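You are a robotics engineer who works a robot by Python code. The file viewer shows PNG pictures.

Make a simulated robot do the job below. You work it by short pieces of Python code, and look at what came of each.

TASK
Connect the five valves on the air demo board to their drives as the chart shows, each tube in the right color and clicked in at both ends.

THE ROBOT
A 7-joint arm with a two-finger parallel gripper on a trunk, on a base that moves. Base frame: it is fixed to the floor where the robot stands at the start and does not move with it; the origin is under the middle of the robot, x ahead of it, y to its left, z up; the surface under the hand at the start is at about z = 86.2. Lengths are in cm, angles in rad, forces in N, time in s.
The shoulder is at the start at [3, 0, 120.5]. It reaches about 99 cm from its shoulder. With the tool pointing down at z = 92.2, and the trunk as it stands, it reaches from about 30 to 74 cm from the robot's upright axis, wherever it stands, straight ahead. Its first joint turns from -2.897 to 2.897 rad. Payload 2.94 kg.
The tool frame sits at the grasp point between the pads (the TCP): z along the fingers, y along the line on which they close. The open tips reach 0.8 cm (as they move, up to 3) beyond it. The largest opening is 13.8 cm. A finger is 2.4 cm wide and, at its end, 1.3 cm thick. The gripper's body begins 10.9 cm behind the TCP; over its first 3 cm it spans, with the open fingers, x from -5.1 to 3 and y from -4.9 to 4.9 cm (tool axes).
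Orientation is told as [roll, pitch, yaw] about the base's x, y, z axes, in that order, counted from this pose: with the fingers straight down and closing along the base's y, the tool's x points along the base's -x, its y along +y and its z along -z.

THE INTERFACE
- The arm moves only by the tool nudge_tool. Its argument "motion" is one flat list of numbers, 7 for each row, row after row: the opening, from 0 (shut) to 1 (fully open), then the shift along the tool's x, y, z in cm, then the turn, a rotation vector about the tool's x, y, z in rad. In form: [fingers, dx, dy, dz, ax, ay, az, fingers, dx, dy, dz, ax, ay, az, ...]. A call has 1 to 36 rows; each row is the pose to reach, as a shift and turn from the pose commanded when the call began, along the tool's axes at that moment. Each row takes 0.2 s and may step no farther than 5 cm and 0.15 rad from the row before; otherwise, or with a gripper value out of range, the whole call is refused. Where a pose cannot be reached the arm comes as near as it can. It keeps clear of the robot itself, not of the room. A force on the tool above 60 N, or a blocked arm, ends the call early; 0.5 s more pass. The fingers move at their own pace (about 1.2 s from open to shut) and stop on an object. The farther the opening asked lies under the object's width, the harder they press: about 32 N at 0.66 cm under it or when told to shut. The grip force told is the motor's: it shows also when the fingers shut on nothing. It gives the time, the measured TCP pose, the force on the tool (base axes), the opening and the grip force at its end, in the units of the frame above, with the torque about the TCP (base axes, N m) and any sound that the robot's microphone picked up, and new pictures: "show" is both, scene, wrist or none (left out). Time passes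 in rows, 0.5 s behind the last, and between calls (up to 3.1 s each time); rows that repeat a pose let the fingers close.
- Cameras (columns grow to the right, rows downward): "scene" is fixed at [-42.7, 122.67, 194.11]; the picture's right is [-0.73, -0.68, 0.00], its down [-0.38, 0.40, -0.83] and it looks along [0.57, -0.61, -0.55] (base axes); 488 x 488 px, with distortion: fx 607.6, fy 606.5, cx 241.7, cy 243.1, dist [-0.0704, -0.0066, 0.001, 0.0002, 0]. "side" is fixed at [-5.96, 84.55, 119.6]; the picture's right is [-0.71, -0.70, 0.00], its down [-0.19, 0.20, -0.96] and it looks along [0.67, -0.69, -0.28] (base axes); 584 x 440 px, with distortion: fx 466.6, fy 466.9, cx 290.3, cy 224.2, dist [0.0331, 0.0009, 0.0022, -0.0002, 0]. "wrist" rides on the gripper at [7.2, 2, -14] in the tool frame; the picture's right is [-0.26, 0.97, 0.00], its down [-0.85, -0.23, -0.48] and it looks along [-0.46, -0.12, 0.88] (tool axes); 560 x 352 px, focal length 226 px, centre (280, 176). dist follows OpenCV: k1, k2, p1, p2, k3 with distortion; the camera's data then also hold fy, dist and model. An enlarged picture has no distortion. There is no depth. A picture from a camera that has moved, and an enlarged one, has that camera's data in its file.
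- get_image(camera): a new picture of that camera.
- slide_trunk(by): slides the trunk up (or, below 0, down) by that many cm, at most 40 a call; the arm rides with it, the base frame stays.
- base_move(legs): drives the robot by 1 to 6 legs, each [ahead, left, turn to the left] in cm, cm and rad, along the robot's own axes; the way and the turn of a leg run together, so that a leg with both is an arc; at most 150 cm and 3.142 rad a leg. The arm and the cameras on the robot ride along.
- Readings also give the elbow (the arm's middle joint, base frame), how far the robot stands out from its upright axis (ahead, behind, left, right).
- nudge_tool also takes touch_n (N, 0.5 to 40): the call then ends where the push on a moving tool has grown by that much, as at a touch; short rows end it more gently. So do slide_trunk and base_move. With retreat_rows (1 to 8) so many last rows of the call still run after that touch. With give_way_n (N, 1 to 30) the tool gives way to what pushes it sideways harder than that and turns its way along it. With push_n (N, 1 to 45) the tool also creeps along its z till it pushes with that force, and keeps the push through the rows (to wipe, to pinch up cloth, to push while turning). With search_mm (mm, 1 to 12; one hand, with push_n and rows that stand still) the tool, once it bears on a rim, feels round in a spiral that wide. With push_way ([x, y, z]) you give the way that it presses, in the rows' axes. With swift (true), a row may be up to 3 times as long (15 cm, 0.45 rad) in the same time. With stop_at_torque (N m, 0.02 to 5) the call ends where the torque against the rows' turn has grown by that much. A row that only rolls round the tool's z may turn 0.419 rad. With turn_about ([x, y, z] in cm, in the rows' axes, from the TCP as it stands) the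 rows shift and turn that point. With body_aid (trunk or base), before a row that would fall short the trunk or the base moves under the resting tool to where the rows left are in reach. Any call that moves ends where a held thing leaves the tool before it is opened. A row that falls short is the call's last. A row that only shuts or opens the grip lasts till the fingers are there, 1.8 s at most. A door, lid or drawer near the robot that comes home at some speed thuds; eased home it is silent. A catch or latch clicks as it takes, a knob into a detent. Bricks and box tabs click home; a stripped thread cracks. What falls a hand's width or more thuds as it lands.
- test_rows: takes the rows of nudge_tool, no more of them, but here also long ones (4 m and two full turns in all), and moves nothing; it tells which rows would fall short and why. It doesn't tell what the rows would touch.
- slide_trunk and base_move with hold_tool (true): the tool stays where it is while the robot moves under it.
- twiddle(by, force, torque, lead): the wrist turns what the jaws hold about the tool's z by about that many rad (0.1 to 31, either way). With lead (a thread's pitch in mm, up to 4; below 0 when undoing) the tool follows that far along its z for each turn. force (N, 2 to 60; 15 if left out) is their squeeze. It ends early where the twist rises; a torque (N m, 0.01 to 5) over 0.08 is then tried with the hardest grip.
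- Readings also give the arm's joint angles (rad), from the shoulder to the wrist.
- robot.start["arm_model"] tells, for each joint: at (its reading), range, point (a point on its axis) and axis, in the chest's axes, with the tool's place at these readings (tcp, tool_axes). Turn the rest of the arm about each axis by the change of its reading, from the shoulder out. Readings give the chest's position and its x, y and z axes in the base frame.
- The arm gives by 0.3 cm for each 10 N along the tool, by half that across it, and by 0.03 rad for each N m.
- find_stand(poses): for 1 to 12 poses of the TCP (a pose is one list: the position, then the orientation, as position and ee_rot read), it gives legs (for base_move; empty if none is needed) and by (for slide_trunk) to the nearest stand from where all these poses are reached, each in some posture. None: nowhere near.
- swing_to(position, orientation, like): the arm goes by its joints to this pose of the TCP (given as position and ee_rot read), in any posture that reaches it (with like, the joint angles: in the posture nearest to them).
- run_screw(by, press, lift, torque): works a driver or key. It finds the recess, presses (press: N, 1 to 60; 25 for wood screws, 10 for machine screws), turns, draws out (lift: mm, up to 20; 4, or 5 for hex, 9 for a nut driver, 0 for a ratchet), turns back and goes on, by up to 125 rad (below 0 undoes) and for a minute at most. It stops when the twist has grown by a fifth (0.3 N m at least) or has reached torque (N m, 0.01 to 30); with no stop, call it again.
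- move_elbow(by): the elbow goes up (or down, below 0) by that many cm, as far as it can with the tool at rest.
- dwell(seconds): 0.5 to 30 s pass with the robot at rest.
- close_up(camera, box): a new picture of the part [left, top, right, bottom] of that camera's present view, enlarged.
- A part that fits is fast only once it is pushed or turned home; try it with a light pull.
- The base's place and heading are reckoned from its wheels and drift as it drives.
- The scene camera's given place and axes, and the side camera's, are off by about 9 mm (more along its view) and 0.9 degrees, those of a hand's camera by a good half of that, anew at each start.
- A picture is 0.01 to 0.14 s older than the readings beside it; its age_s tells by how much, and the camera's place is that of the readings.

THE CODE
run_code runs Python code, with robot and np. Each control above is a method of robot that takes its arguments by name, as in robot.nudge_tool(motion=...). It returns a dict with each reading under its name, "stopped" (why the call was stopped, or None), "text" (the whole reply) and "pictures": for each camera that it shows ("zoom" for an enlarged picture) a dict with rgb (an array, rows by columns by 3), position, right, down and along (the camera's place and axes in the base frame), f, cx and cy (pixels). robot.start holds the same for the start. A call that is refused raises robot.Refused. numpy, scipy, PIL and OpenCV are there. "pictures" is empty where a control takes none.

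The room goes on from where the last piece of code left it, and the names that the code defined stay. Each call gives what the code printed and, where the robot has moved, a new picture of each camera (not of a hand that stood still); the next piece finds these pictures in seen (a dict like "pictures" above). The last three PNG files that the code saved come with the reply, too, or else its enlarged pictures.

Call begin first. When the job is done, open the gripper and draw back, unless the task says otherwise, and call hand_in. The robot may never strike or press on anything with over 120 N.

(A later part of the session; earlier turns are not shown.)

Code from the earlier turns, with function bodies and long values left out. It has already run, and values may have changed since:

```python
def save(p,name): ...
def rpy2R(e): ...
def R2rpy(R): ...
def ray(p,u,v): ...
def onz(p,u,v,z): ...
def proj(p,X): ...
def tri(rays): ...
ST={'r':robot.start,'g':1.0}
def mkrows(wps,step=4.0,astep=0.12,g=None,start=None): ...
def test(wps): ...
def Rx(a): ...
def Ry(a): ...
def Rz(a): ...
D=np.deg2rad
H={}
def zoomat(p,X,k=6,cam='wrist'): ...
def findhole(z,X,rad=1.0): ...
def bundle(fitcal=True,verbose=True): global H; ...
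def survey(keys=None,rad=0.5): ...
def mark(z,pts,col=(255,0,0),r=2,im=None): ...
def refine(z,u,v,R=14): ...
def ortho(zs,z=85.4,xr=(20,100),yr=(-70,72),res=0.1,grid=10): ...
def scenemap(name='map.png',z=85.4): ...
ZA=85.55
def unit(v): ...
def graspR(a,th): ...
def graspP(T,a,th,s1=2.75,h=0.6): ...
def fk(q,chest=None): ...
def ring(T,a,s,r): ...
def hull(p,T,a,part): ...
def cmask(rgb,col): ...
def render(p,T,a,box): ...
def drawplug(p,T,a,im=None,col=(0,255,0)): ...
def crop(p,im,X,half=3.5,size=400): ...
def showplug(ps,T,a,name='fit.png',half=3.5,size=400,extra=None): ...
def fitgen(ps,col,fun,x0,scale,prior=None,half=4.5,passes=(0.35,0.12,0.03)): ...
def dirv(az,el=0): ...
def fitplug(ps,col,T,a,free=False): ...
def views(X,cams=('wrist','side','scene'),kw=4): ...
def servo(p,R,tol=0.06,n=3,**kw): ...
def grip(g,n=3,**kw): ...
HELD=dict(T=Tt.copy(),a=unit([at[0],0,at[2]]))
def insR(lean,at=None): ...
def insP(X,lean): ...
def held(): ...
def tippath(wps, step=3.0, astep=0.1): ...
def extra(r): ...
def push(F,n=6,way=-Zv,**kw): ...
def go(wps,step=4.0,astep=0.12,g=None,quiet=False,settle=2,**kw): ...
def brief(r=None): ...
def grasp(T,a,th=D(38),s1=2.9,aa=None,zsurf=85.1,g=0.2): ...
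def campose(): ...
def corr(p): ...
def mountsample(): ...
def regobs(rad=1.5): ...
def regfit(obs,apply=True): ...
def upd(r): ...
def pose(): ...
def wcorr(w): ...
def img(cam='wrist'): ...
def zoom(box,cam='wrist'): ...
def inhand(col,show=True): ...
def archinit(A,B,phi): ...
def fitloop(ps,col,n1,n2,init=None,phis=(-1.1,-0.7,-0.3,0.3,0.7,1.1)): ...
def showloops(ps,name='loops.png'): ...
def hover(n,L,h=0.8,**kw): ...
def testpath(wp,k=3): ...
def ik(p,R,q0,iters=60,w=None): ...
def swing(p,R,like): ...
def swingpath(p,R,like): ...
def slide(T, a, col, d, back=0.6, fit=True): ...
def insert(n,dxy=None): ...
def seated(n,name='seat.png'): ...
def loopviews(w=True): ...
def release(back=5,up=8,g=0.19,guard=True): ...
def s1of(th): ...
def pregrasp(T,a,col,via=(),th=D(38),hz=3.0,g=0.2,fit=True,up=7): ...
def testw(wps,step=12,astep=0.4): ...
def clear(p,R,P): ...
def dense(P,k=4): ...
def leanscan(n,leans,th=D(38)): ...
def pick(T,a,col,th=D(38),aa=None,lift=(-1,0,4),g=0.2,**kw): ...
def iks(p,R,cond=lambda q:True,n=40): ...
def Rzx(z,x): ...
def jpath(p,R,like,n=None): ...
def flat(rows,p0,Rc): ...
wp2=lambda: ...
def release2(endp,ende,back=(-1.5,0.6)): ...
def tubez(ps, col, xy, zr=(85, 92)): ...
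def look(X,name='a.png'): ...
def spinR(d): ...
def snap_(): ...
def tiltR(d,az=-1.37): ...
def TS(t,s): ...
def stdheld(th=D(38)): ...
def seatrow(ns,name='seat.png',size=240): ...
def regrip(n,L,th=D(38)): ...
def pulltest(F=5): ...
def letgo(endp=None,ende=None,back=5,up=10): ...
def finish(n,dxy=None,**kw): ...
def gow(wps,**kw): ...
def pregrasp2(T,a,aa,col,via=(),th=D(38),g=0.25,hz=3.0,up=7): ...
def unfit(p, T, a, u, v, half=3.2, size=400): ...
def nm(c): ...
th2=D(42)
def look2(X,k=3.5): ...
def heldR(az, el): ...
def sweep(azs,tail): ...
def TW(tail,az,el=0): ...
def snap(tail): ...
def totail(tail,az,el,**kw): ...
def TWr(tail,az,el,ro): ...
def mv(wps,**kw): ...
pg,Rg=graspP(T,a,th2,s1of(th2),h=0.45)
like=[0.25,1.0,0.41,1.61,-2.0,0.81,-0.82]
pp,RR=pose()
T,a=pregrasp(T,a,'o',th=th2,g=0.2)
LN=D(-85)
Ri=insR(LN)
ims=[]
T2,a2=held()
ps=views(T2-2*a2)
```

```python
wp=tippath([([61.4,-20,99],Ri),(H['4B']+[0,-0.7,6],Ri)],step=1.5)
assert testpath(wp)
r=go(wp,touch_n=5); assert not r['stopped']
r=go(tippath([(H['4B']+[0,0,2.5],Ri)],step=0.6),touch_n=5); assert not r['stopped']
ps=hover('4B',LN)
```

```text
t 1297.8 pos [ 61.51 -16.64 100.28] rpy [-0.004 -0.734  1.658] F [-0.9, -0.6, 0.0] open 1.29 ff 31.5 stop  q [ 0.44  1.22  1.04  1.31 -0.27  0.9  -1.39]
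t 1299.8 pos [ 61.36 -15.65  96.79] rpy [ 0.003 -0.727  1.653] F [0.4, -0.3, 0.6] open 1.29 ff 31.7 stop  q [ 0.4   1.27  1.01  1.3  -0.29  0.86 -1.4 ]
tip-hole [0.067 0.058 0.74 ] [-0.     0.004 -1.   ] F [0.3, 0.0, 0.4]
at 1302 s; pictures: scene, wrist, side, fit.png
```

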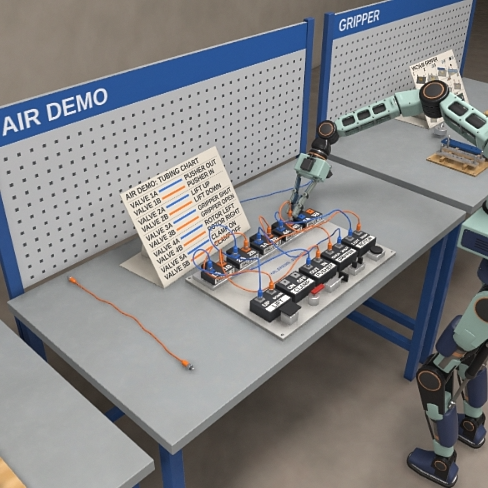

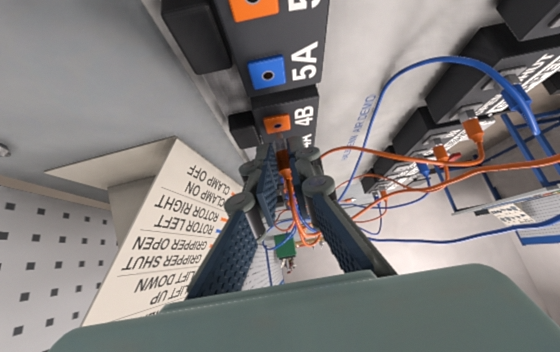

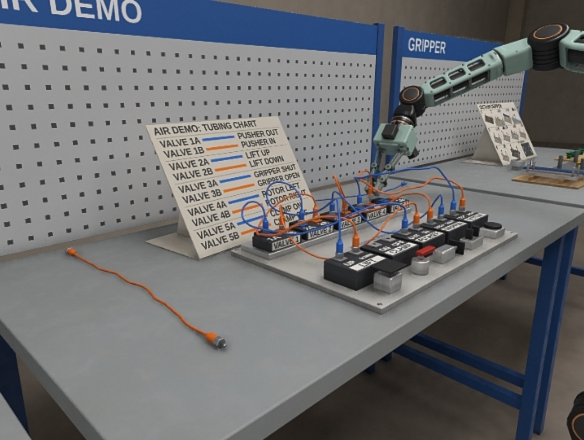

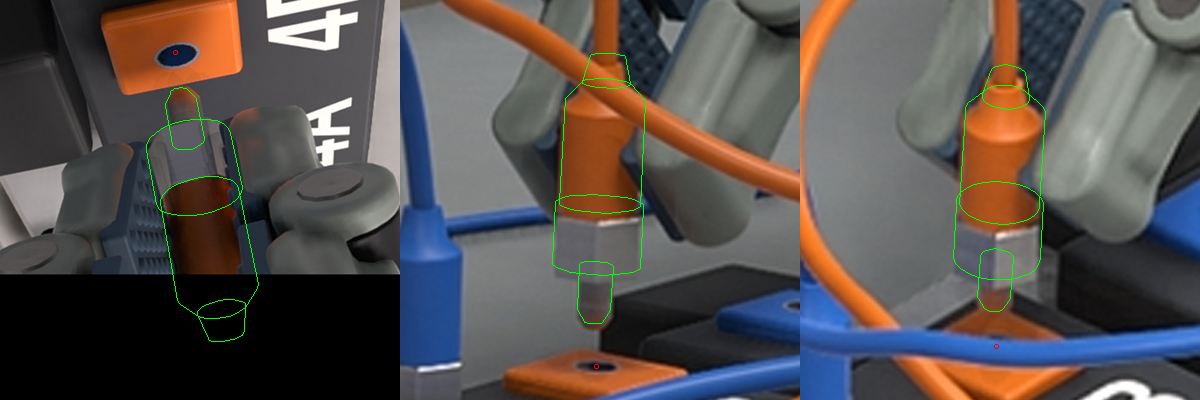

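```python
finish('4B',(-0.09,-0.03),back=6,up=10)
```

```text
touch at [-0.049  0.097 -0.321] [1.5, 1.4, -0.1]
push 7 tip [ 61.323 -13.549  89.848] F [1.6, -1.1, 7.4] open 1.29 ['mean force: [0.64, -1.0, 5.5]']
on the rim? searching
push 17 tip [ 61.326 -13.634  89.098] F [-0.7, -1.2, -0.7] open 1.26 ['mean force: [1.06, -0.04, 7.55]', 'the tool went since the first touch: [-0.1, 0.0, -0.64]', 'heard: snap', 'stopped in row 3: it sank and bears again, or is held from two sides; the commanded pose is now the measured one']
SNAP [-0.005  0.006 -0.999]
push 2 tip [ 61.326 -13.627  89.097] F [-2.3, -2.6, 1.5] open 1.26 ['mean force: [-1.74, -1.5, 1.42]']
push 5 tip [ 61.334 -13.64   89.109] F [-0.5, -1.2, -4.5] open 1.26 ['mean force: [-1.43, -1.41, -5.53]']
PULL [-1.43, -1.41, -5.53] rise 0.01 held
push 1.5 tip [ 61.333 -13.626  89.107] F [-1.5, -2.4, 3.2] open 1.26 ['mean force: [-1.31, -1.76, 0.43]']
t 1322.4 pos [ 61.42 -15.77  93.4 ] rpy [-0.003 -0.741  1.626] F [-0.7, 0.8, 1.0] open 2.65 ff 0.1 stop  q [ 0.41  1.32  0.98  1.32 -0.29  0.78 -1.43]
t 1329.5 pos [ 61.54 -19.87 107.46] rpy [-0.003 -0.741  1.626] F [0.2, 0.6, 0.1] open 2.65 ff 0.1 stop  q [ 0.52  1.09  1.08  1.33 -0.2   0.98 -1.37]
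at 1330 s; pictures: scene, wrist, side, seat.png
```

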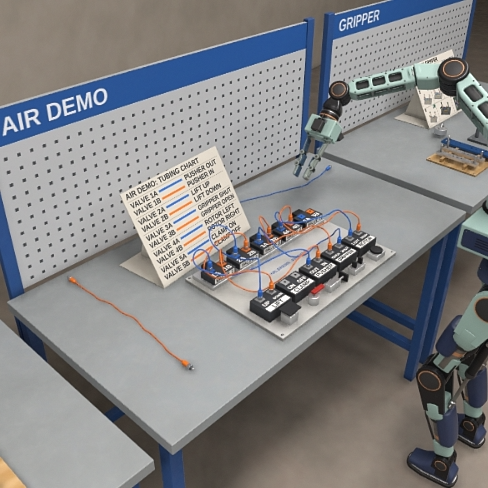

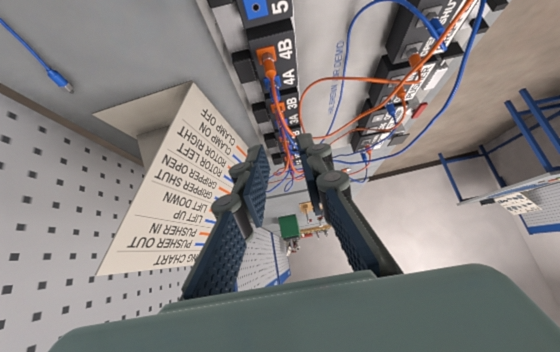

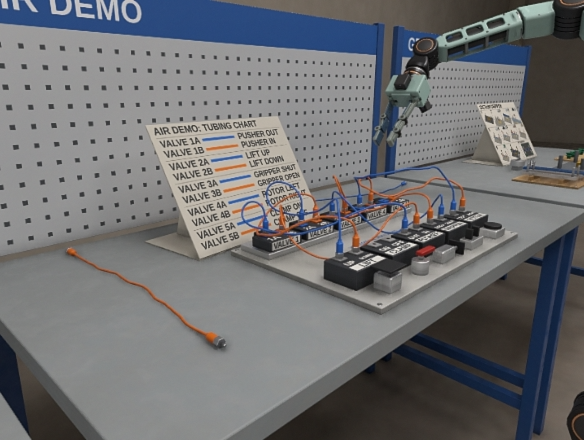

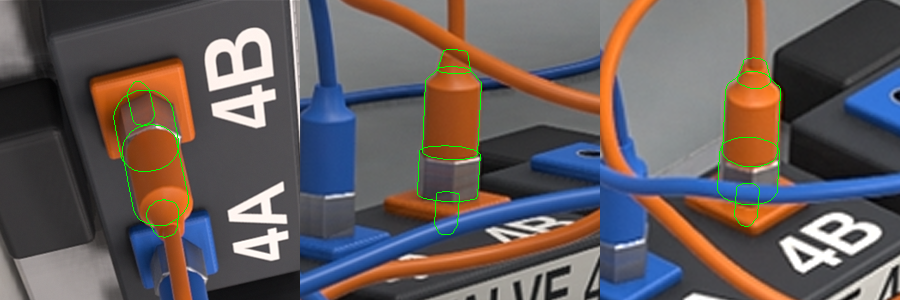

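```python
gow([(np.array([62,-40,112.]),rpy2R([0,-0.2,1.7])),(np.array([68,-56,105.]),rpy2R([0,0.6,2.0]))],g=0.3)
print(ST['r']['stands out'],ST['r']['robot x, y, heading'],ST['r']['chest position'],ST['r']['trunk travel left (down, up)'])
T=np.array([81.7,-66,ZA]); a=unit([0.25,-0.97,0])
ps=views(T-2*a); T,a=fitplug(ps[:1],'b',T,a); showplug(ps,T,a); print(np.degrees(np.arctan2(a[1],a[0])))
for t_ in (32,38):
  for az in (-76,-68,-62,-55):
    aa=dirv(D(az)); s1=s1of(D(t_)); pg,Rg=graspP(T-s1*a+s1*aa,aa,D(t_),s1,h=0.45)
    print(t_,az,testw([(pg+[0,0,6],Rg),(pg+[0,0,3],Rg),(pg-[0,0,0.5],Rg)]))
```

```text
t 1333.0 pos [ 67.84 -56.1  105.12] rpy [-0.004  0.601  1.996] F [-0.1, 1.2, -0.2] open 4.13 ff 0.0 stop  q [ 0.34  0.84  0.53  1.39 -1.15  1.05 -1.35]
[72.1, 28.3, 28.3, 28.3] [-0.3, -41.45, 0.0] [-0.07, -41.44, 121.09] [-43.1, 2.3]
plug [ 81.753 -65.712  85.55 ] [ 0.145 -0.989  0.   ] q [0.94]
-81.65727572637313
4 would fall short: row 2, 3, 4 (row 2: the arm is stretched; short by 2.2 cm and 0.052 rad; no clear posture reaches the last pose from here; it does with the base 10.0 cm ahead and 0.0 to the left; it does with the tool turned by [0.07, -0.262, 0.436] rad about the base axes; with body_aid the robot looks for a place from which the rows are in reach)
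32 -76 False
4 would fall short: row 4 (row 4: the arm is stretched; short by 1.2 cm and 0.0 rad; the last pose is in reach with the trunk moved by -5.0 cm; with body_aid the robot looks for a place from which the rows are in reach)
32 -68 False
32 -62 True
32 -55 True
4 would fall short: row 2, 3, 4 (row 2: the arm is stretched; short by 2.2 cm and 0.035 rad; no clear posture reaches the last pose from here; it does with the base 10.0 cm ahead and 0.0 to the left; it does with the tool turned by [0.07, -0.314, 0.419] rad about the base axes; with body_aid the robot looks for a place from which the rows are in reach)
38 -76 False
4 would fall short: row 4 (row 4: the arm is stretched; short by 1.2 cm and 0.0 rad; the last pose is in reach with the trunk moved by -5.0 cm; with body_aid the robot looks for a place from which the rows are in reach)
38 -68 False
38 -62 True
38 -55 True
at 1333 s; pictures: scene, wrist, side, fit.png
```

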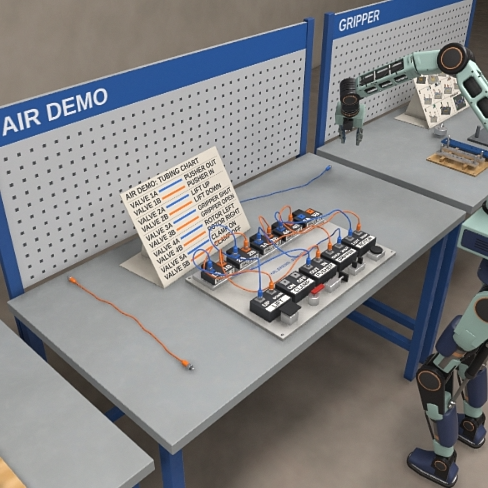

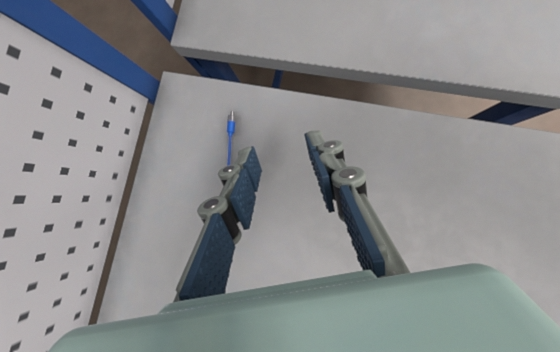

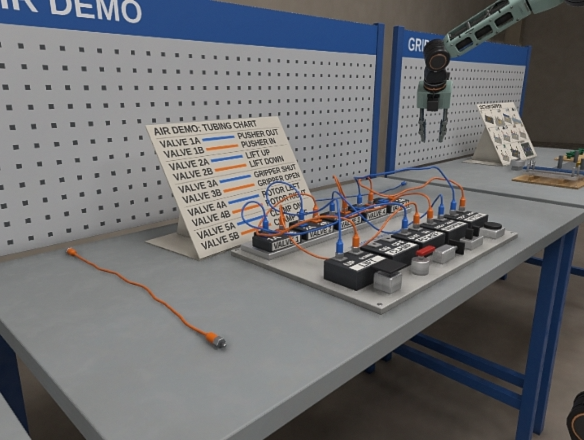

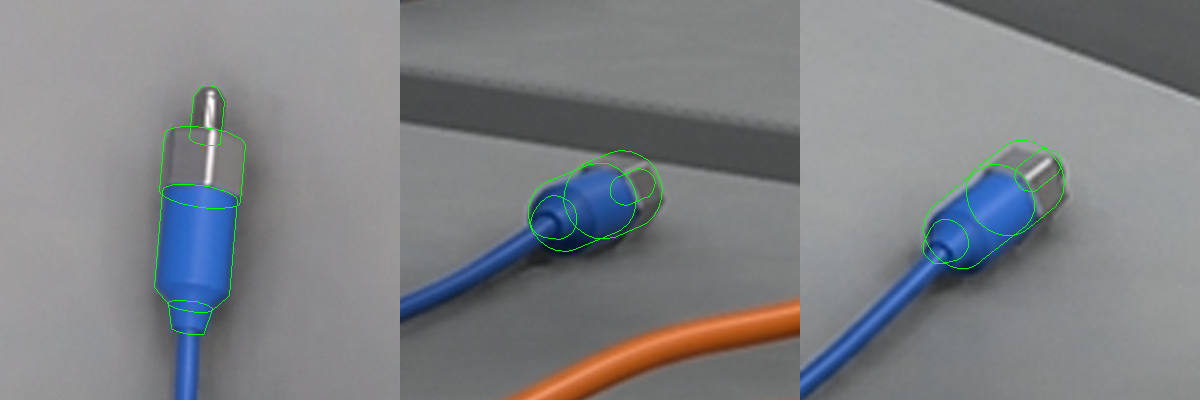

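```python
aa=dirv(D(-60.5))
T,a=pregrasp2(T,a,aa,'b',th=D(38),g=0.25,up=4)
pick(T,a,'b',th=D(38),aa=aa,lift=(-2,0.5,2.5),g=0.25)
```

```text
t 1335.5 pos [ 80.09 -61.77  90.81] rpy [0.007 0.903 2.082] F [-0.3, 0.2, 0.2] open 3.42 ff 0.1 stop  q [ 0.14  1.4   0.3   0.77 -1.46  0.94 -1.3 ]
plug [ 81.604 -65.714  85.55 ] [ 0.141 -0.99   0.   ] q [0.97]
touch True C1 [ 81.262 -62.852  85.007] want [ 81.2   -62.885  85.1  ]
t 1342.7 pos [ 80.39 -61.54  87.68] rpy [0.004 0.91  2.086] F [0.8, 0.5, 0.6] open 1.28 ff 32.4 stop  q [ 0.12  1.48  0.28  0.7  -1.47  0.92 -1.28]
in hand [1.029 0.231 4.803] [0.614 0.001 0.79 ]
inhand shift [ 0.085 -0.039] [0.48] {'T': array([1.181, 0.   , 4.79 ]), 'a': array([0.614, 0.   , 0.79 ]), 'col': 'b'}
at 1344 s; pictures: scene, wrist, side, fit.png, ih.png
```

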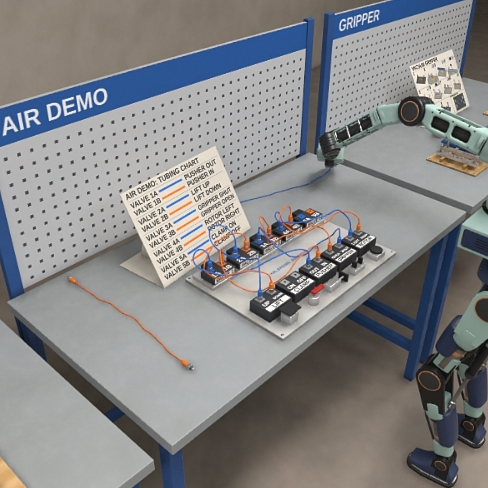

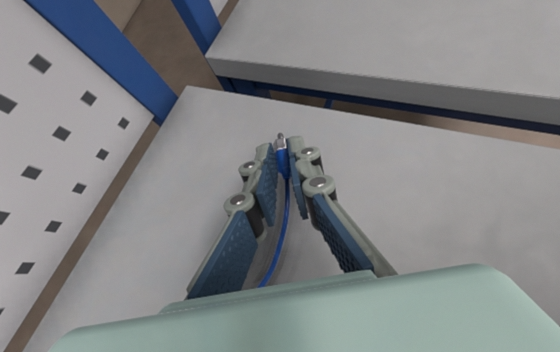

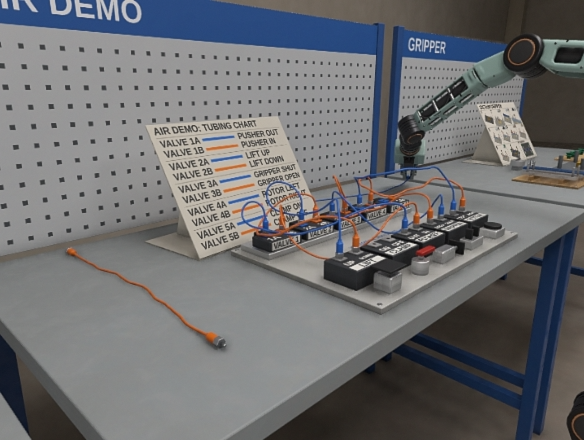

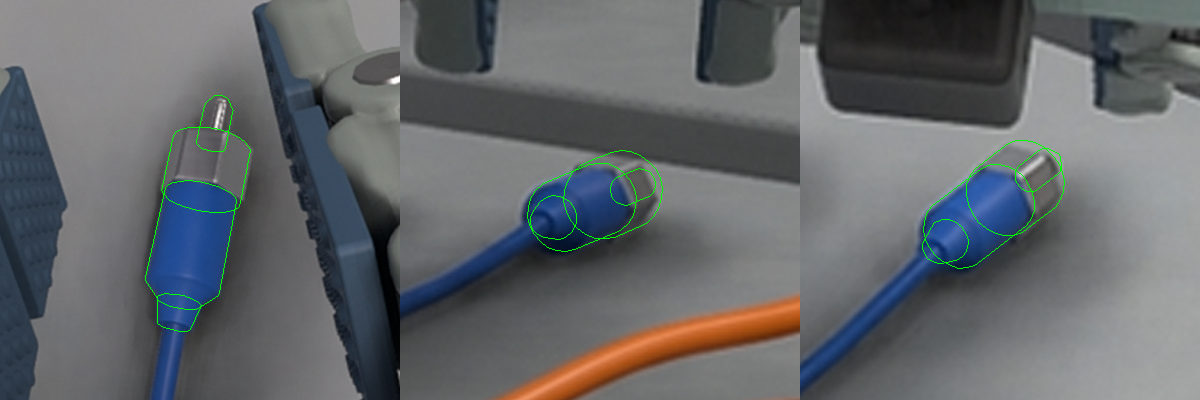

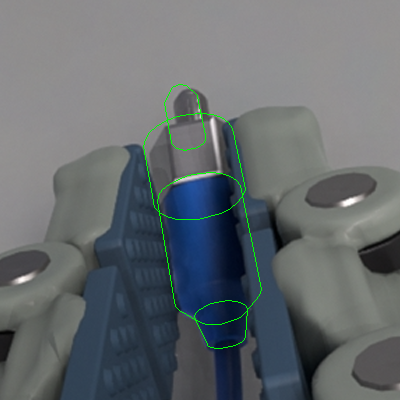

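```python
wp=tippath([TW([70,-61,89],-75),TW([58,-60,89],-110),TW([47,-58,89],-135),TW([39,-56,88.5],-147)],step=1.2,astep=0.05)
assert testpath(wp)
r=go(wp,touch_n=4,settle=4); assert not r['stopped']
zs=scenemap()
```

```text
t 1361.3 pos [ 39.21 -55.74  90.6 ] rpy [0.005 0.904 0.57 ] F [-0.1, 0.0, -0.4] open 1.28 ff 32.3 stop  q [ 0.26  1.09  0.3   1.52 -0.7   1.49 -0.16]
at 1361 s; pictures: scene, wrist, side, map.png
```

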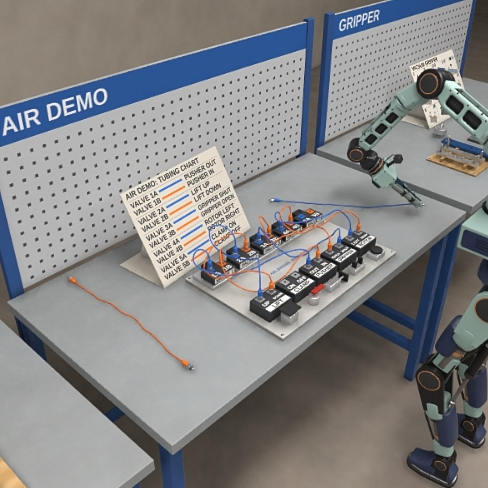

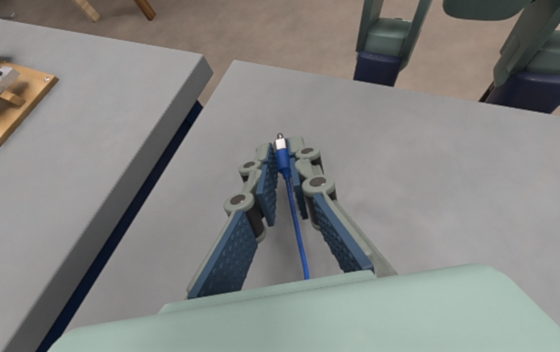

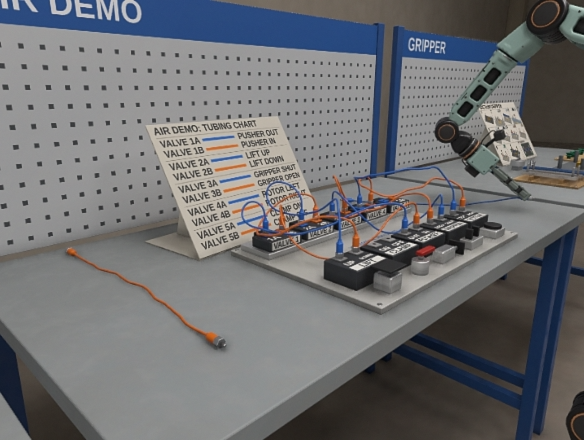

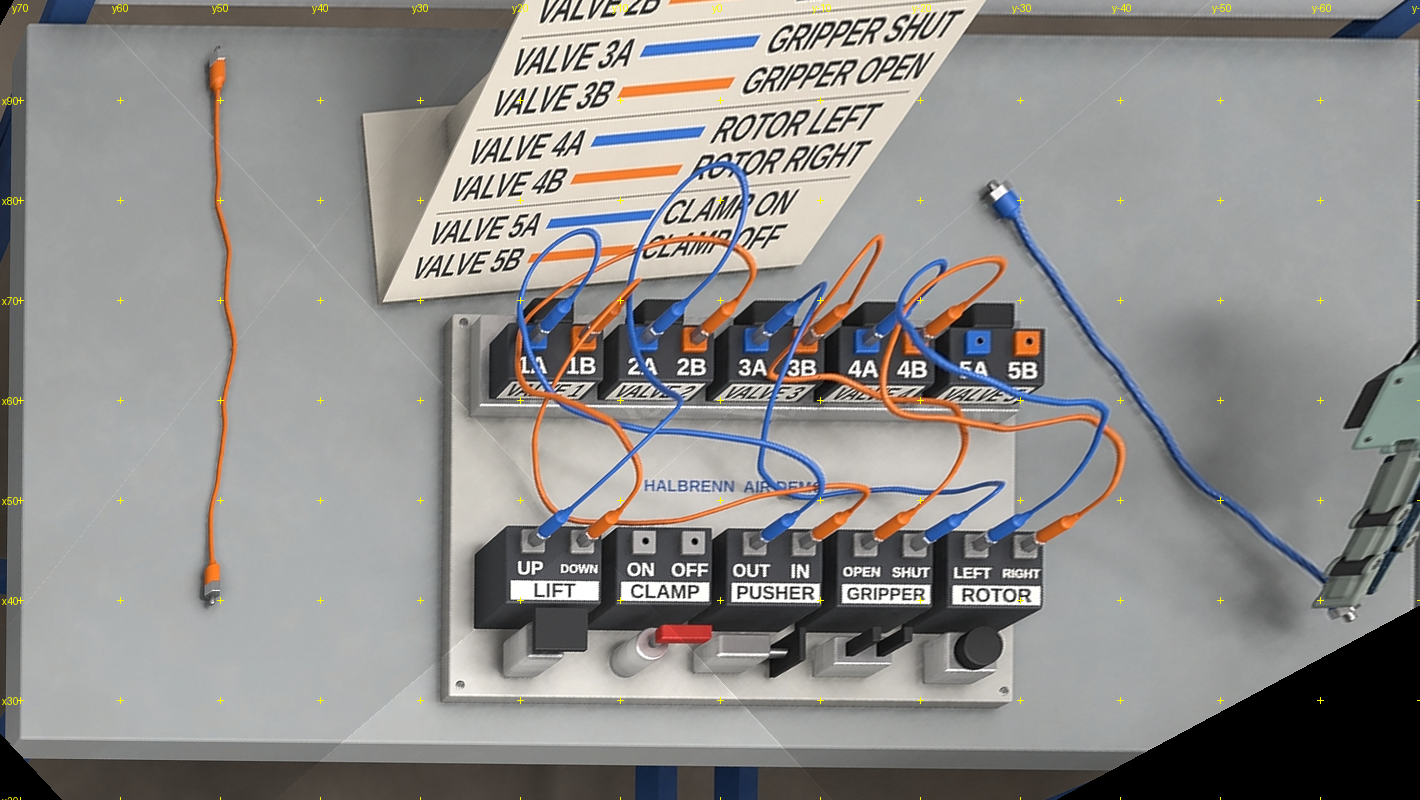

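```python
mv([TW([39.5,-55.7,86.6],-147,0)])
pp,RR=pose()
r=go([(pp-[0,0,1.5],RR)],step=0.08,touch_n=3,settle=0); print(held())
grip(0.2,4)
pp,RR=pose(); gow([(pp+[1,1,4],RR),(pp+[6,3,18],rpy2R([0,0.5,0.3]))],step=1.5)
T=np.array([81.7,-26.7,ZA]); a=dirv(D(35))
pg,Rg=graspP(T,a,th2,s1of(th2),h=0.45); print(pg,R2rpy(Rg))
via=[(np.array([56,-48,112.]),rpy2R([0,0.2,-0.8])),(np.array([68,-38,108.]),rpy2R([0,0.4,-1.9]))]
print(testw(via+[(pg+[0,0,10],Rg),(pg+[0,0,3],Rg),(pg,Rg)]))
iks(pg,Rg,n=16)
```

```text
t 1366.4 pos [ 39.67 -55.35  87.63] rpy [0.004 0.914 0.578] F [0.4, -0.7, 0.6] open 1.28 ff 31.8 stop stopped in row 14: the force on the tool changed b q [ 0.25  1.18  0.3   1.46 -0.72  1.48 -0.14]
(array([ 36.106, -57.835,  85.646]), array([-0.837, -0.547,  0.004]))
t 1367.6 pos [ 39.76 -55.33  87.67] rpy [0.002 0.914 0.578] F [-0.3, 1.5, 2.8] open 2.72 ff 0.1 stop  q [ 0.25  1.18  0.3   1.46 -0.72  1.48 -0.14]
t 1370.7 pos [ 45.7  -52.45 105.73] rpy [0.    0.497 0.298] F [-0.6, 1.2, 1.0] open 2.75 ff 0.0 stop  q [ 0.43  0.72  0.44  1.51 -0.43  1.48 -0.16]
[ 78.146 -29.188  87.932] [-0.     0.838 -2.531]
True
[-0.51  1.4  -0.87  1.32 -0.93 -0.94 -1.87] elbow [ 36. -26. 125.]
[-0.45  1.33 -0.74  1.32  2.13  0.86  1.2 ] elbow [ 36. -28. 127.]
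[-0.17  1.19 -0.26  1.32  1.89  0.59  1.01] elbow [ 37. -36. 131.]
[0.03 1.17 0.07 1.32 1.73 0.4  0.91] elbow [ 38. -42. 132.]
[0.21 1.21 0.37 1.32 1.53 0.22 0.88] elbow [ 37. -48. 131.]
[ 0.22  1.22  0.38  1.32 -1.63 -0.21 -2.26] elbow [ 37. -48. 131.]
[ 0.36  1.29  0.63  1.32 -2.21 -0.06 -1.86] elbow [ 37. -52. 128.]
[0.38 1.3  0.66 1.32 0.68 0.05 1.5 ] elbow [ 37. -53. 128.]
[0.39 1.31 0.69 1.32 0.24 0.04 1.91] elbow [ 37. -53. 128.]
[ 0.41  1.33  0.72  1.32 -0.31  0.04  2.44] elbow [ 37. -54. 127.]
[ 0.42  1.34  0.75  1.32 -0.76  0.05  2.86] elbow [ 37. -54. 127.]
[ 0.47  1.38  0.84  1.32 -1.26  0.11 -3.  ] elbow [ 36. -55. 126.]
at 1371 s; pictures: scene, wrist, side
```

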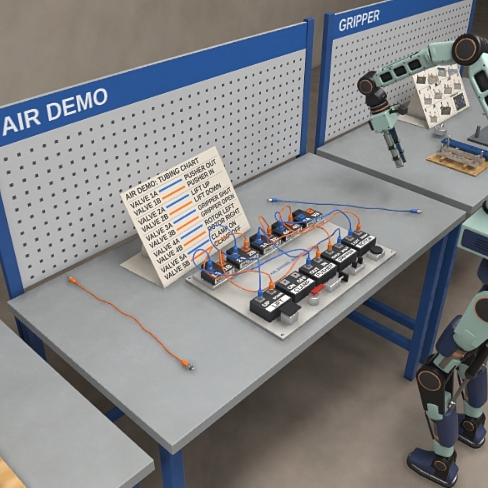

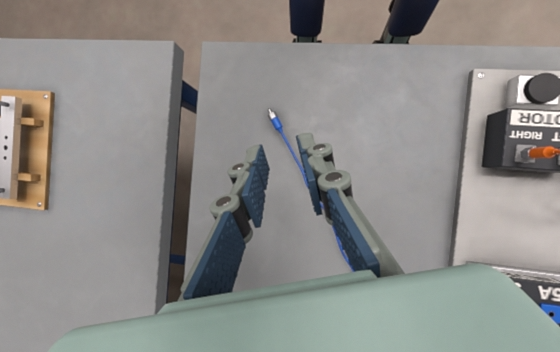

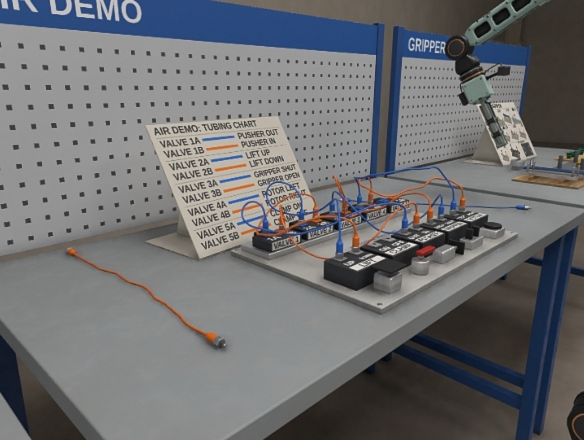

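```python
via=[(np.array([58,-48,110.]),rpy2R([0,0.4,1.2])),(np.array([70,-46,104.]),rpy2R([0,0.84,2.3])),(np.array([75,-38,101.]),rpy2R([0,0.84,3.0]))]
wps=via+[(pg+[0,0,10],Rg),(pg+[0,0,3],Rg),(pg,Rg)]
print(testw(wps,4,0.15))
gow(via[:2],g=0.2)
wps=via[2:]+[(pg+[0,0,10],Rg),(pg+[0,0,3],Rg),(pg,Rg)]
print(testw(wps,3,0.1))
```

```text
True
t 1374.8 pos [ 69.88 -46.05 103.77] rpy [0.002 0.843 2.296] F [-0.1, 0.0, -0.1] open 2.75 ff 0.0 stop  q [ 0.12  0.83  0.46  1.59 -1.53  0.98 -1.07]
True
at 1375 s; pictures: scene, wrist, side
```

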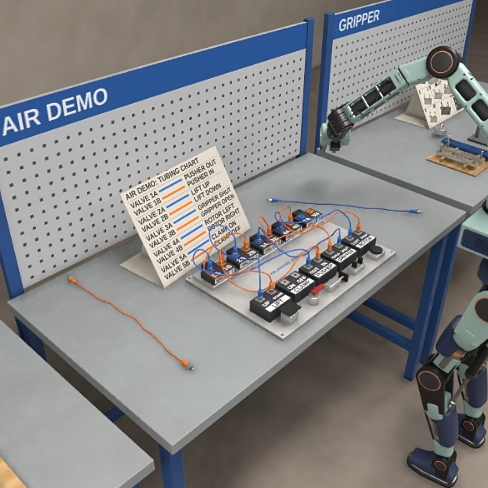

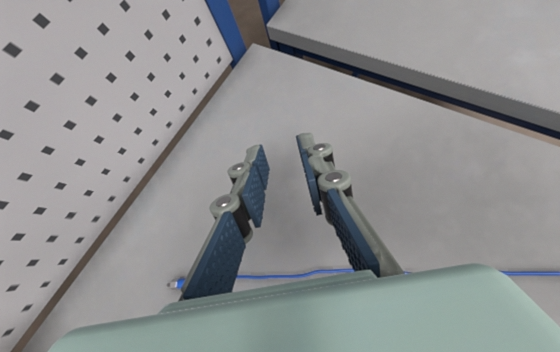

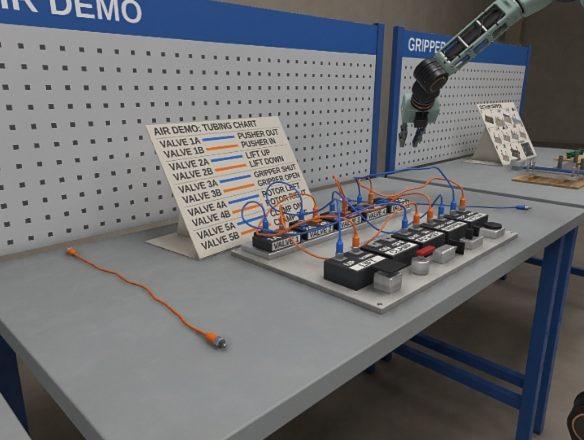

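```python
gow(via[2:]+[(pg+[0,0,10],Rg)],step=2.5,astep=0.07)
print(ST['r']['elbow'])
T,a=pregrasp(T,a,'b',th=th2,g=0.2)
```

```text
t 1379.8 pos [ 77.92 -29.28  98.32] rpy [-0.007  0.837 -2.537] F [-0.3, -0.7, 0.4] open 2.75 ff 0.0 stop  q [ 0.32  1.03  0.53  1.4  -2.46 -0.17 -1.42]
[34.47, -49.83, 136.68]
t 1381.0 pos [ 77.93 -29.43  90.53] rpy [-0.007  0.837 -2.539] F [0.5, 0.3, 0.6] open 2.75 ff 0.1 stop  q [ 0.37  1.22  0.62  1.34 -2.49 -0.08 -1.55]
plug [ 82.363 -26.279  85.55 ] [0.793 0.609 0.   ] q [0.96]
at 1381 s; pictures: scene, wrist, side, fit.png
```

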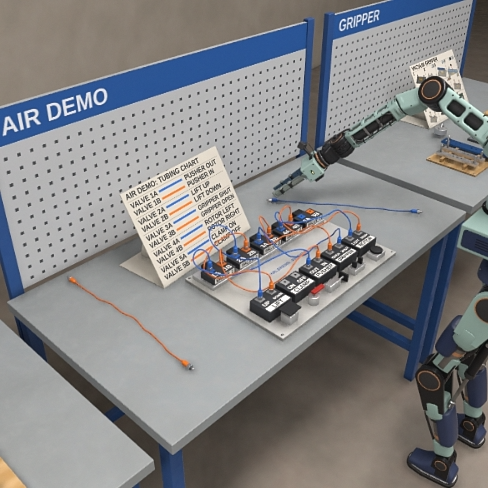

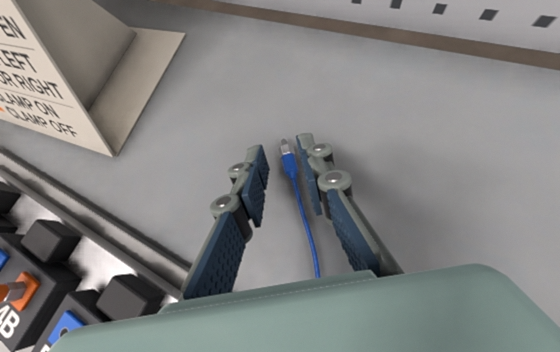

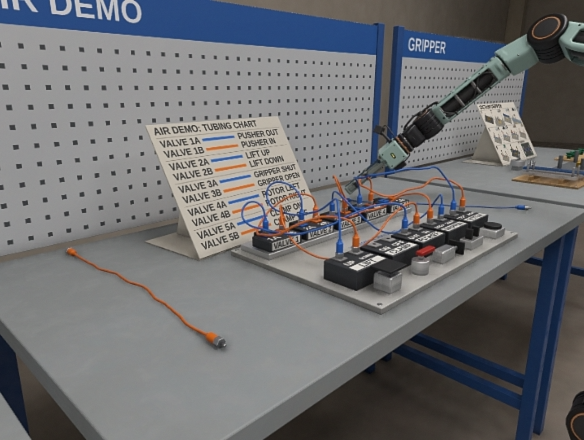

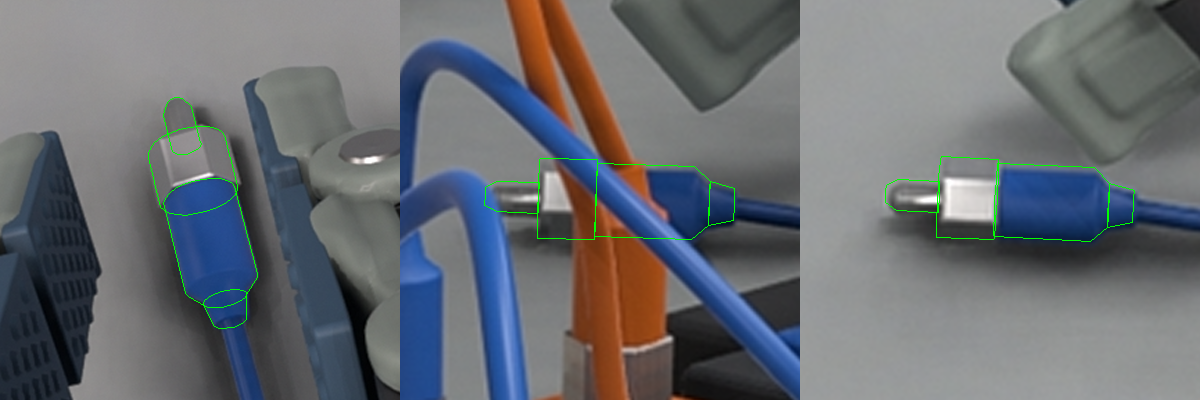

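```python
pg,Rg=graspP(T,a,th2,s1of(th2),h=0.45); assert testw([(pg+[0,0,0.5],Rg),(pg-[0,0,0.5],Rg)],1,0.1)
pick(T,a,'b',th=th2,lift=(-1.5,-1.5,4))
for ln in (-55,-70,-85):
    Ri=insR(D(ln))
    wp=tippath([TW([73,-36,94],5,-15),TW([67,-36,98],-35,-55),([62.5,-30,96],Ri),([61.3,-21,95],Ri),(H['5A']+[0,0,4],Ri),(H['5A']+[0,0,-1],Ri)],step=1.5,astep=0.07)
    print(ln,len(wp),testpath(wp))
```

```text
touch True C1 [ 79.941 -28.176  85.057] want [ 79.995 -28.097  85.1  ]
t 1388.3 pos [ 78.7  -29.03  87.69] rpy [ 0.002  0.841 -2.488] F [0.4, 0.2, 0.0] open 1.28 ff 31.4 stop  q [ 0.35  1.31  0.61  1.25 -2.46 -0.13 -1.64]
in hand [1.342 0.078 4.716] [0.667 0.001 0.745]
inhand shift [-0.085  0.024] [0.36] {'T': array([1.385, 0.   , 4.573]), 'a': array([0.667, 0.   , 0.745]), 'col': 'b'}
-55 47 True
-70 49 True
-85 52 True
at 1390 s; pictures: scene, wrist, side, ih.png
```

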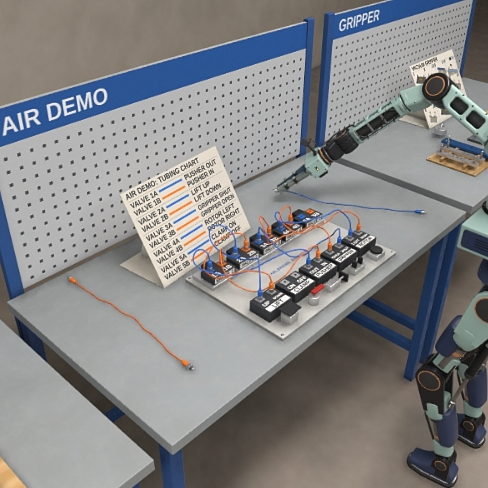

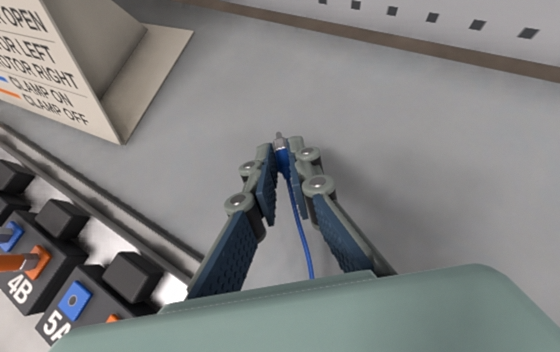

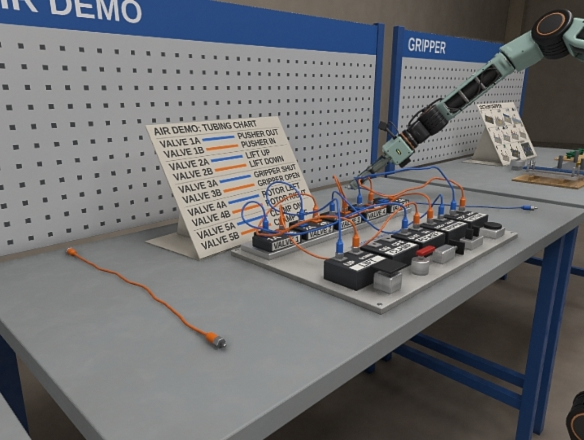

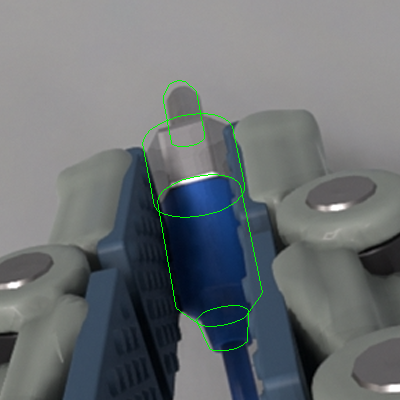

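```python
LN=D(-80); Ri=insR(LN)
wp=tippath([TW([77.5,-30,92.5],10,-5),TW([74.5,-29,95.5],-35,-25),TW([69.5,-27,98.5],-68,-60),([64.5,-23.5,95.5],Ri)],step=1.2,astep=0.06)
assert testpath(wp)
r=go(wp,touch_n=5,settle=4)
T2,a2=held(); ps=views(T2-2*a2); showplug(ps,T2,a2)
```

```text
t 1401.6 pos [ 64.74 -25.6   99.87] rpy [ 0.005 -0.734  1.737] F [0.1, 0.4, 0.3] open 1.28 ff 32.0 stop  q [ 0.41  1.24  0.87  1.04 -0.09  1.17 -1.68]
at 1402 s; pictures: scene, wrist, side, fit.png
```

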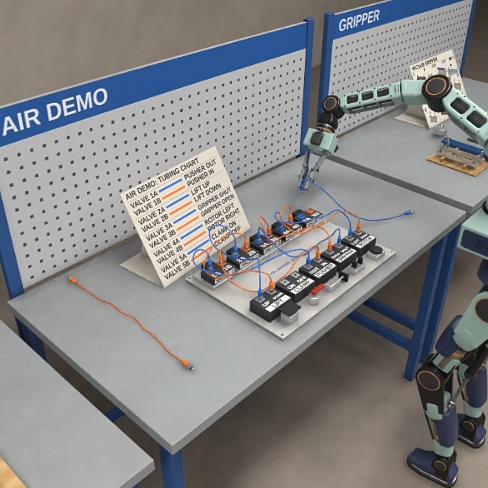

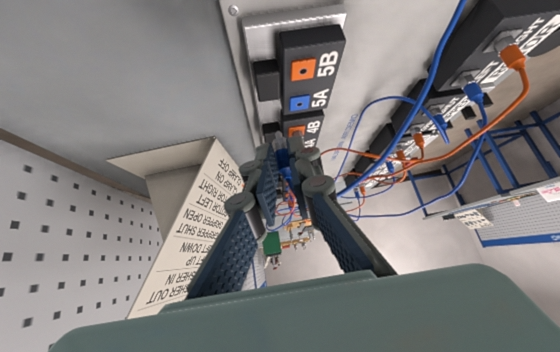

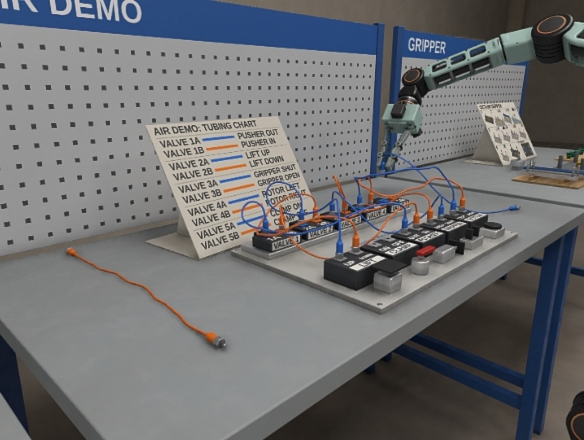

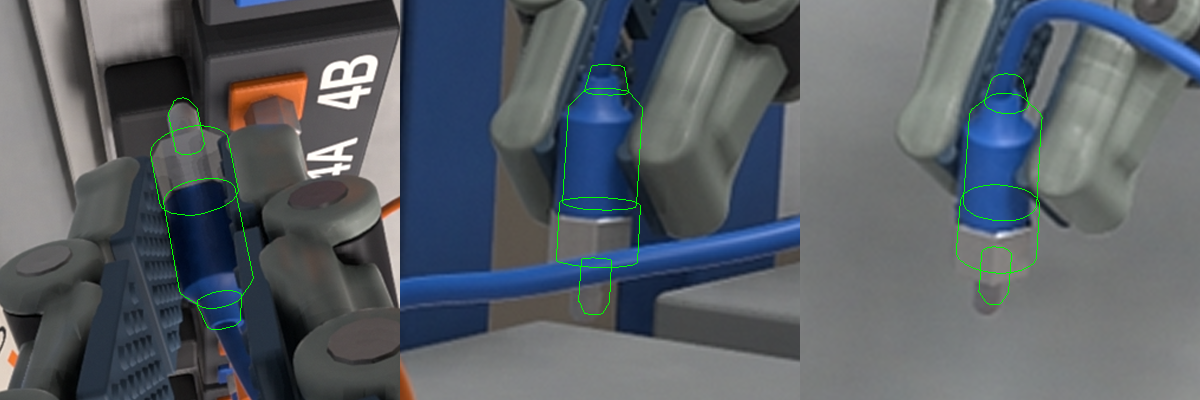

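```python
wp=tippath([(H['5A']+[0.3,-0.5,4.5],Ri)],step=1.0)
assert testpath(wp)
r=go(wp,touch_n=5); assert not r['stopped']
r=go(tippath([(H['5A']+[0,0,2.5],Ri)],step=0.6),touch_n=5); assert not r['stopped']
ps=hover('5A',LN,h=0.9)
```

```text
t 1406.5 pos [ 61.78 -22.1   98.82] rpy [-0.002 -0.724  1.739] F [0.1, -0.7, -1.1] open 1.28 ff 31.2 stop  q [ 0.43  1.18  0.88  1.23 -0.09  1.02 -1.65]
t 1408.0 pos [ 61.61 -21.53  96.96] rpy [-0.002 -0.724  1.739] F [0.5, 0.5, 0.5] open 1.28 ff 32.3 stop  q [ 0.42  1.21  0.87  1.23 -0.09  0.99 -1.66]
tip-hole [ 0.185 -0.074  0.797] [ 0.003  0.007 -1.   ] F [0.7, -0.4, -1.0]
at 1410 s; pictures: scene, wrist, side, fit.png
```

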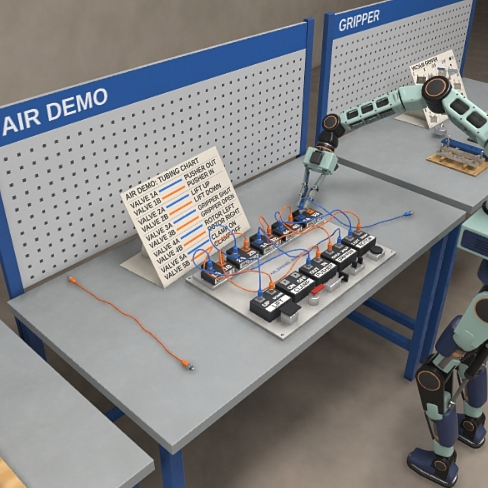

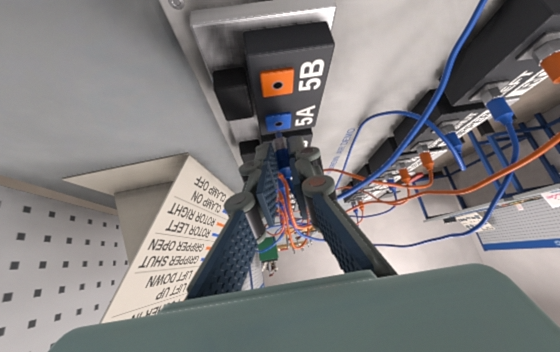

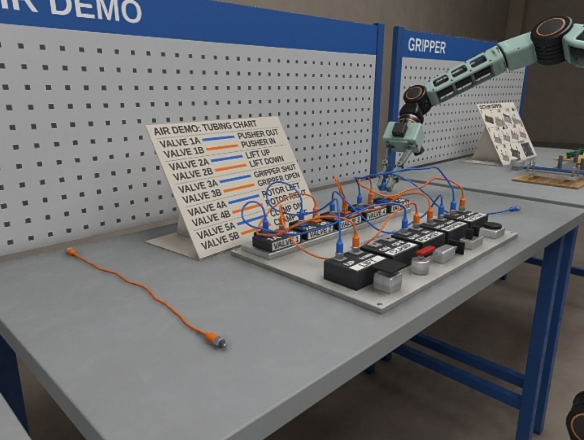

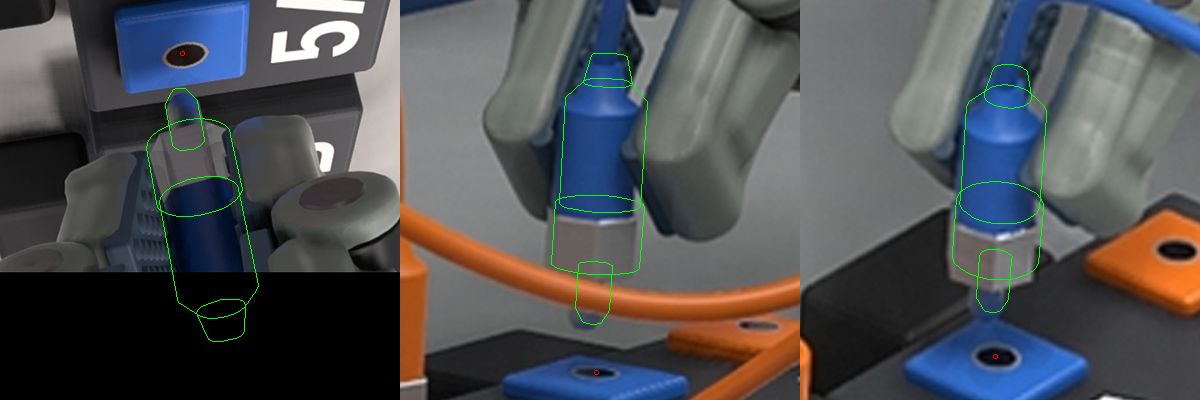

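```python
HELD['T']=HELD['T']+pose()[1].T@np.array([0,0.17,-0.13])
finish('5A',(-0.21,-0.10),back=6,up=10)
```

```text
touch at [-0.012  0.002 -0.416] [-0.7, 1.1, 1.2]
push 7 tip [ 61.215 -19.606  89.659] F [0.2, -0.1, 6.7] open 1.28 ['mean force: [-0.23, -0.22, 5.62]']
push 17 tip [ 61.164 -19.434  89.129] F [-1.0, -1.3, 16.2] open 1.28 ['mean force: [-0.39, -0.73, 13.25]', 'heard: snap']
SNAP [-0.104  0.116 -0.964]
push 2 tip [ 61.155 -19.454  89.13 ] F [-0.2, 0.9, 2.1] open 1.28 ['mean force: [0.74, -0.1, 5.69]']
push 5 tip [ 61.283 -19.43   89.161] F [1.8, 1.1, -3.9] open 1.28 ['mean force: [1.0, 0.53, -5.24]']
PULL [1.0, 0.53, -5.24] rise 0.03 held
push 1.5 tip [ 61.265 -19.43   89.157] F [1.9, 0.3, 5.3] open 1.28 ['mean force: [1.07, -0.38, 0.58]']
t 1422.6 pos [ 61.51 -21.7   93.59] rpy [-0.011 -0.743  1.747] F [0.3, 0.6, -0.3] open 2.62 ff 0.1 stop  q [ 0.42  1.28  0.86  1.23 -0.1   0.96 -1.7 ]
t 1429.6 pos [ 62.09 -25.62 107.74] rpy [ 0.    -0.737  1.739] F [0.8, 0.9, -0.5] open 2.62 ff 0.1 stop  q [ 0.49  1.07  0.92  1.18 -0.04  1.19 -1.62]
at 1430 s; pictures: scene, wrist, side, seat.png
```

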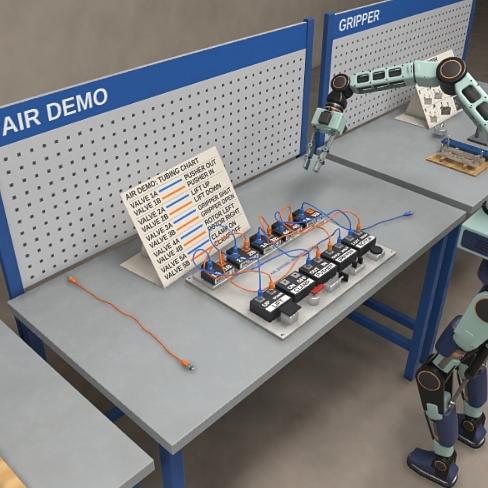

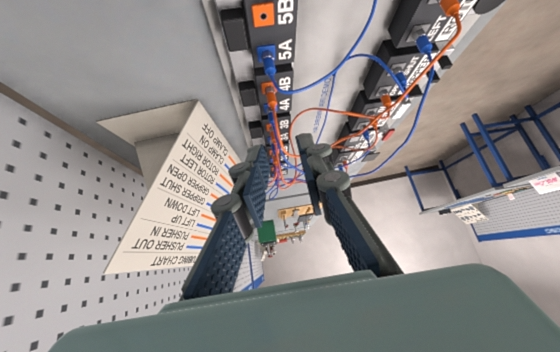

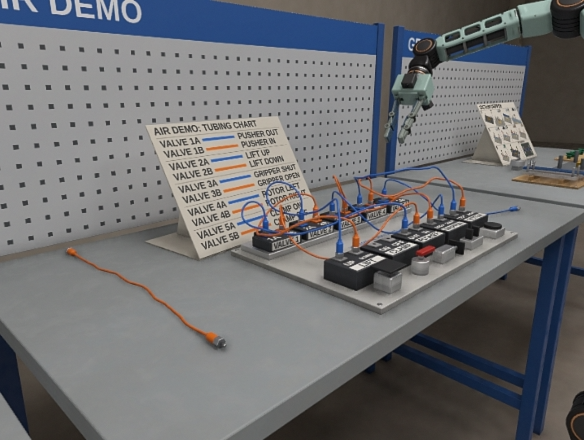

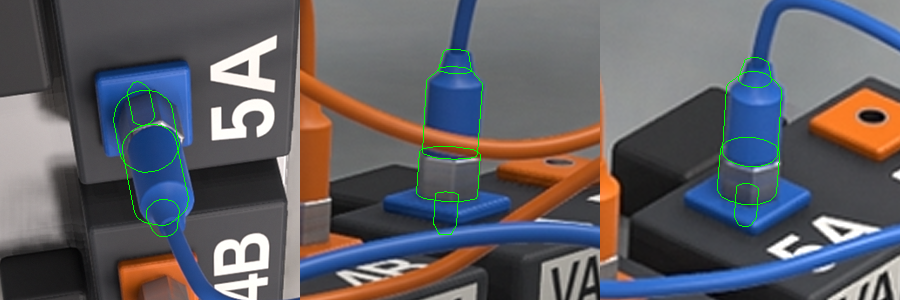

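```python
gow([(np.array([58,-34,114.]),rpy2R([0,-0.3,1.2])),(np.array([48,-40,114.]),rpy2R([0,0,0]))],g=0.8)
r=upd(robot.base_move(legs=[[0,23.4,0]])); print(extra(r),r['robot x, y, heading']); upd(robot.dwell(seconds=0.5)); brief()
zs=scenemap()
```

```text
t 1433.6 pos [ 47.78 -40.   113.93] rpy [ 0.004 -0.004 -0.006] F [-0.5, -0.8, 0.2] open 11.05 ff 0.1 stop  q [ 0.31  0.27  0.4   1.81 -0.12  1.08  0.14]
[] [-0.03, -18.44, -0.007]
t 1436.8 pos [ 47.94 -16.99 114.02] rpy [ 0.002 -0.004 -0.006] F [0.4, -0.1, -0.5] open 11.05 ff 0.0 stop  q [ 0.31  0.28  0.4   1.81 -0.12  1.08  0.13]
at 1437 s; pictures: scene, wrist, side, map.png
```

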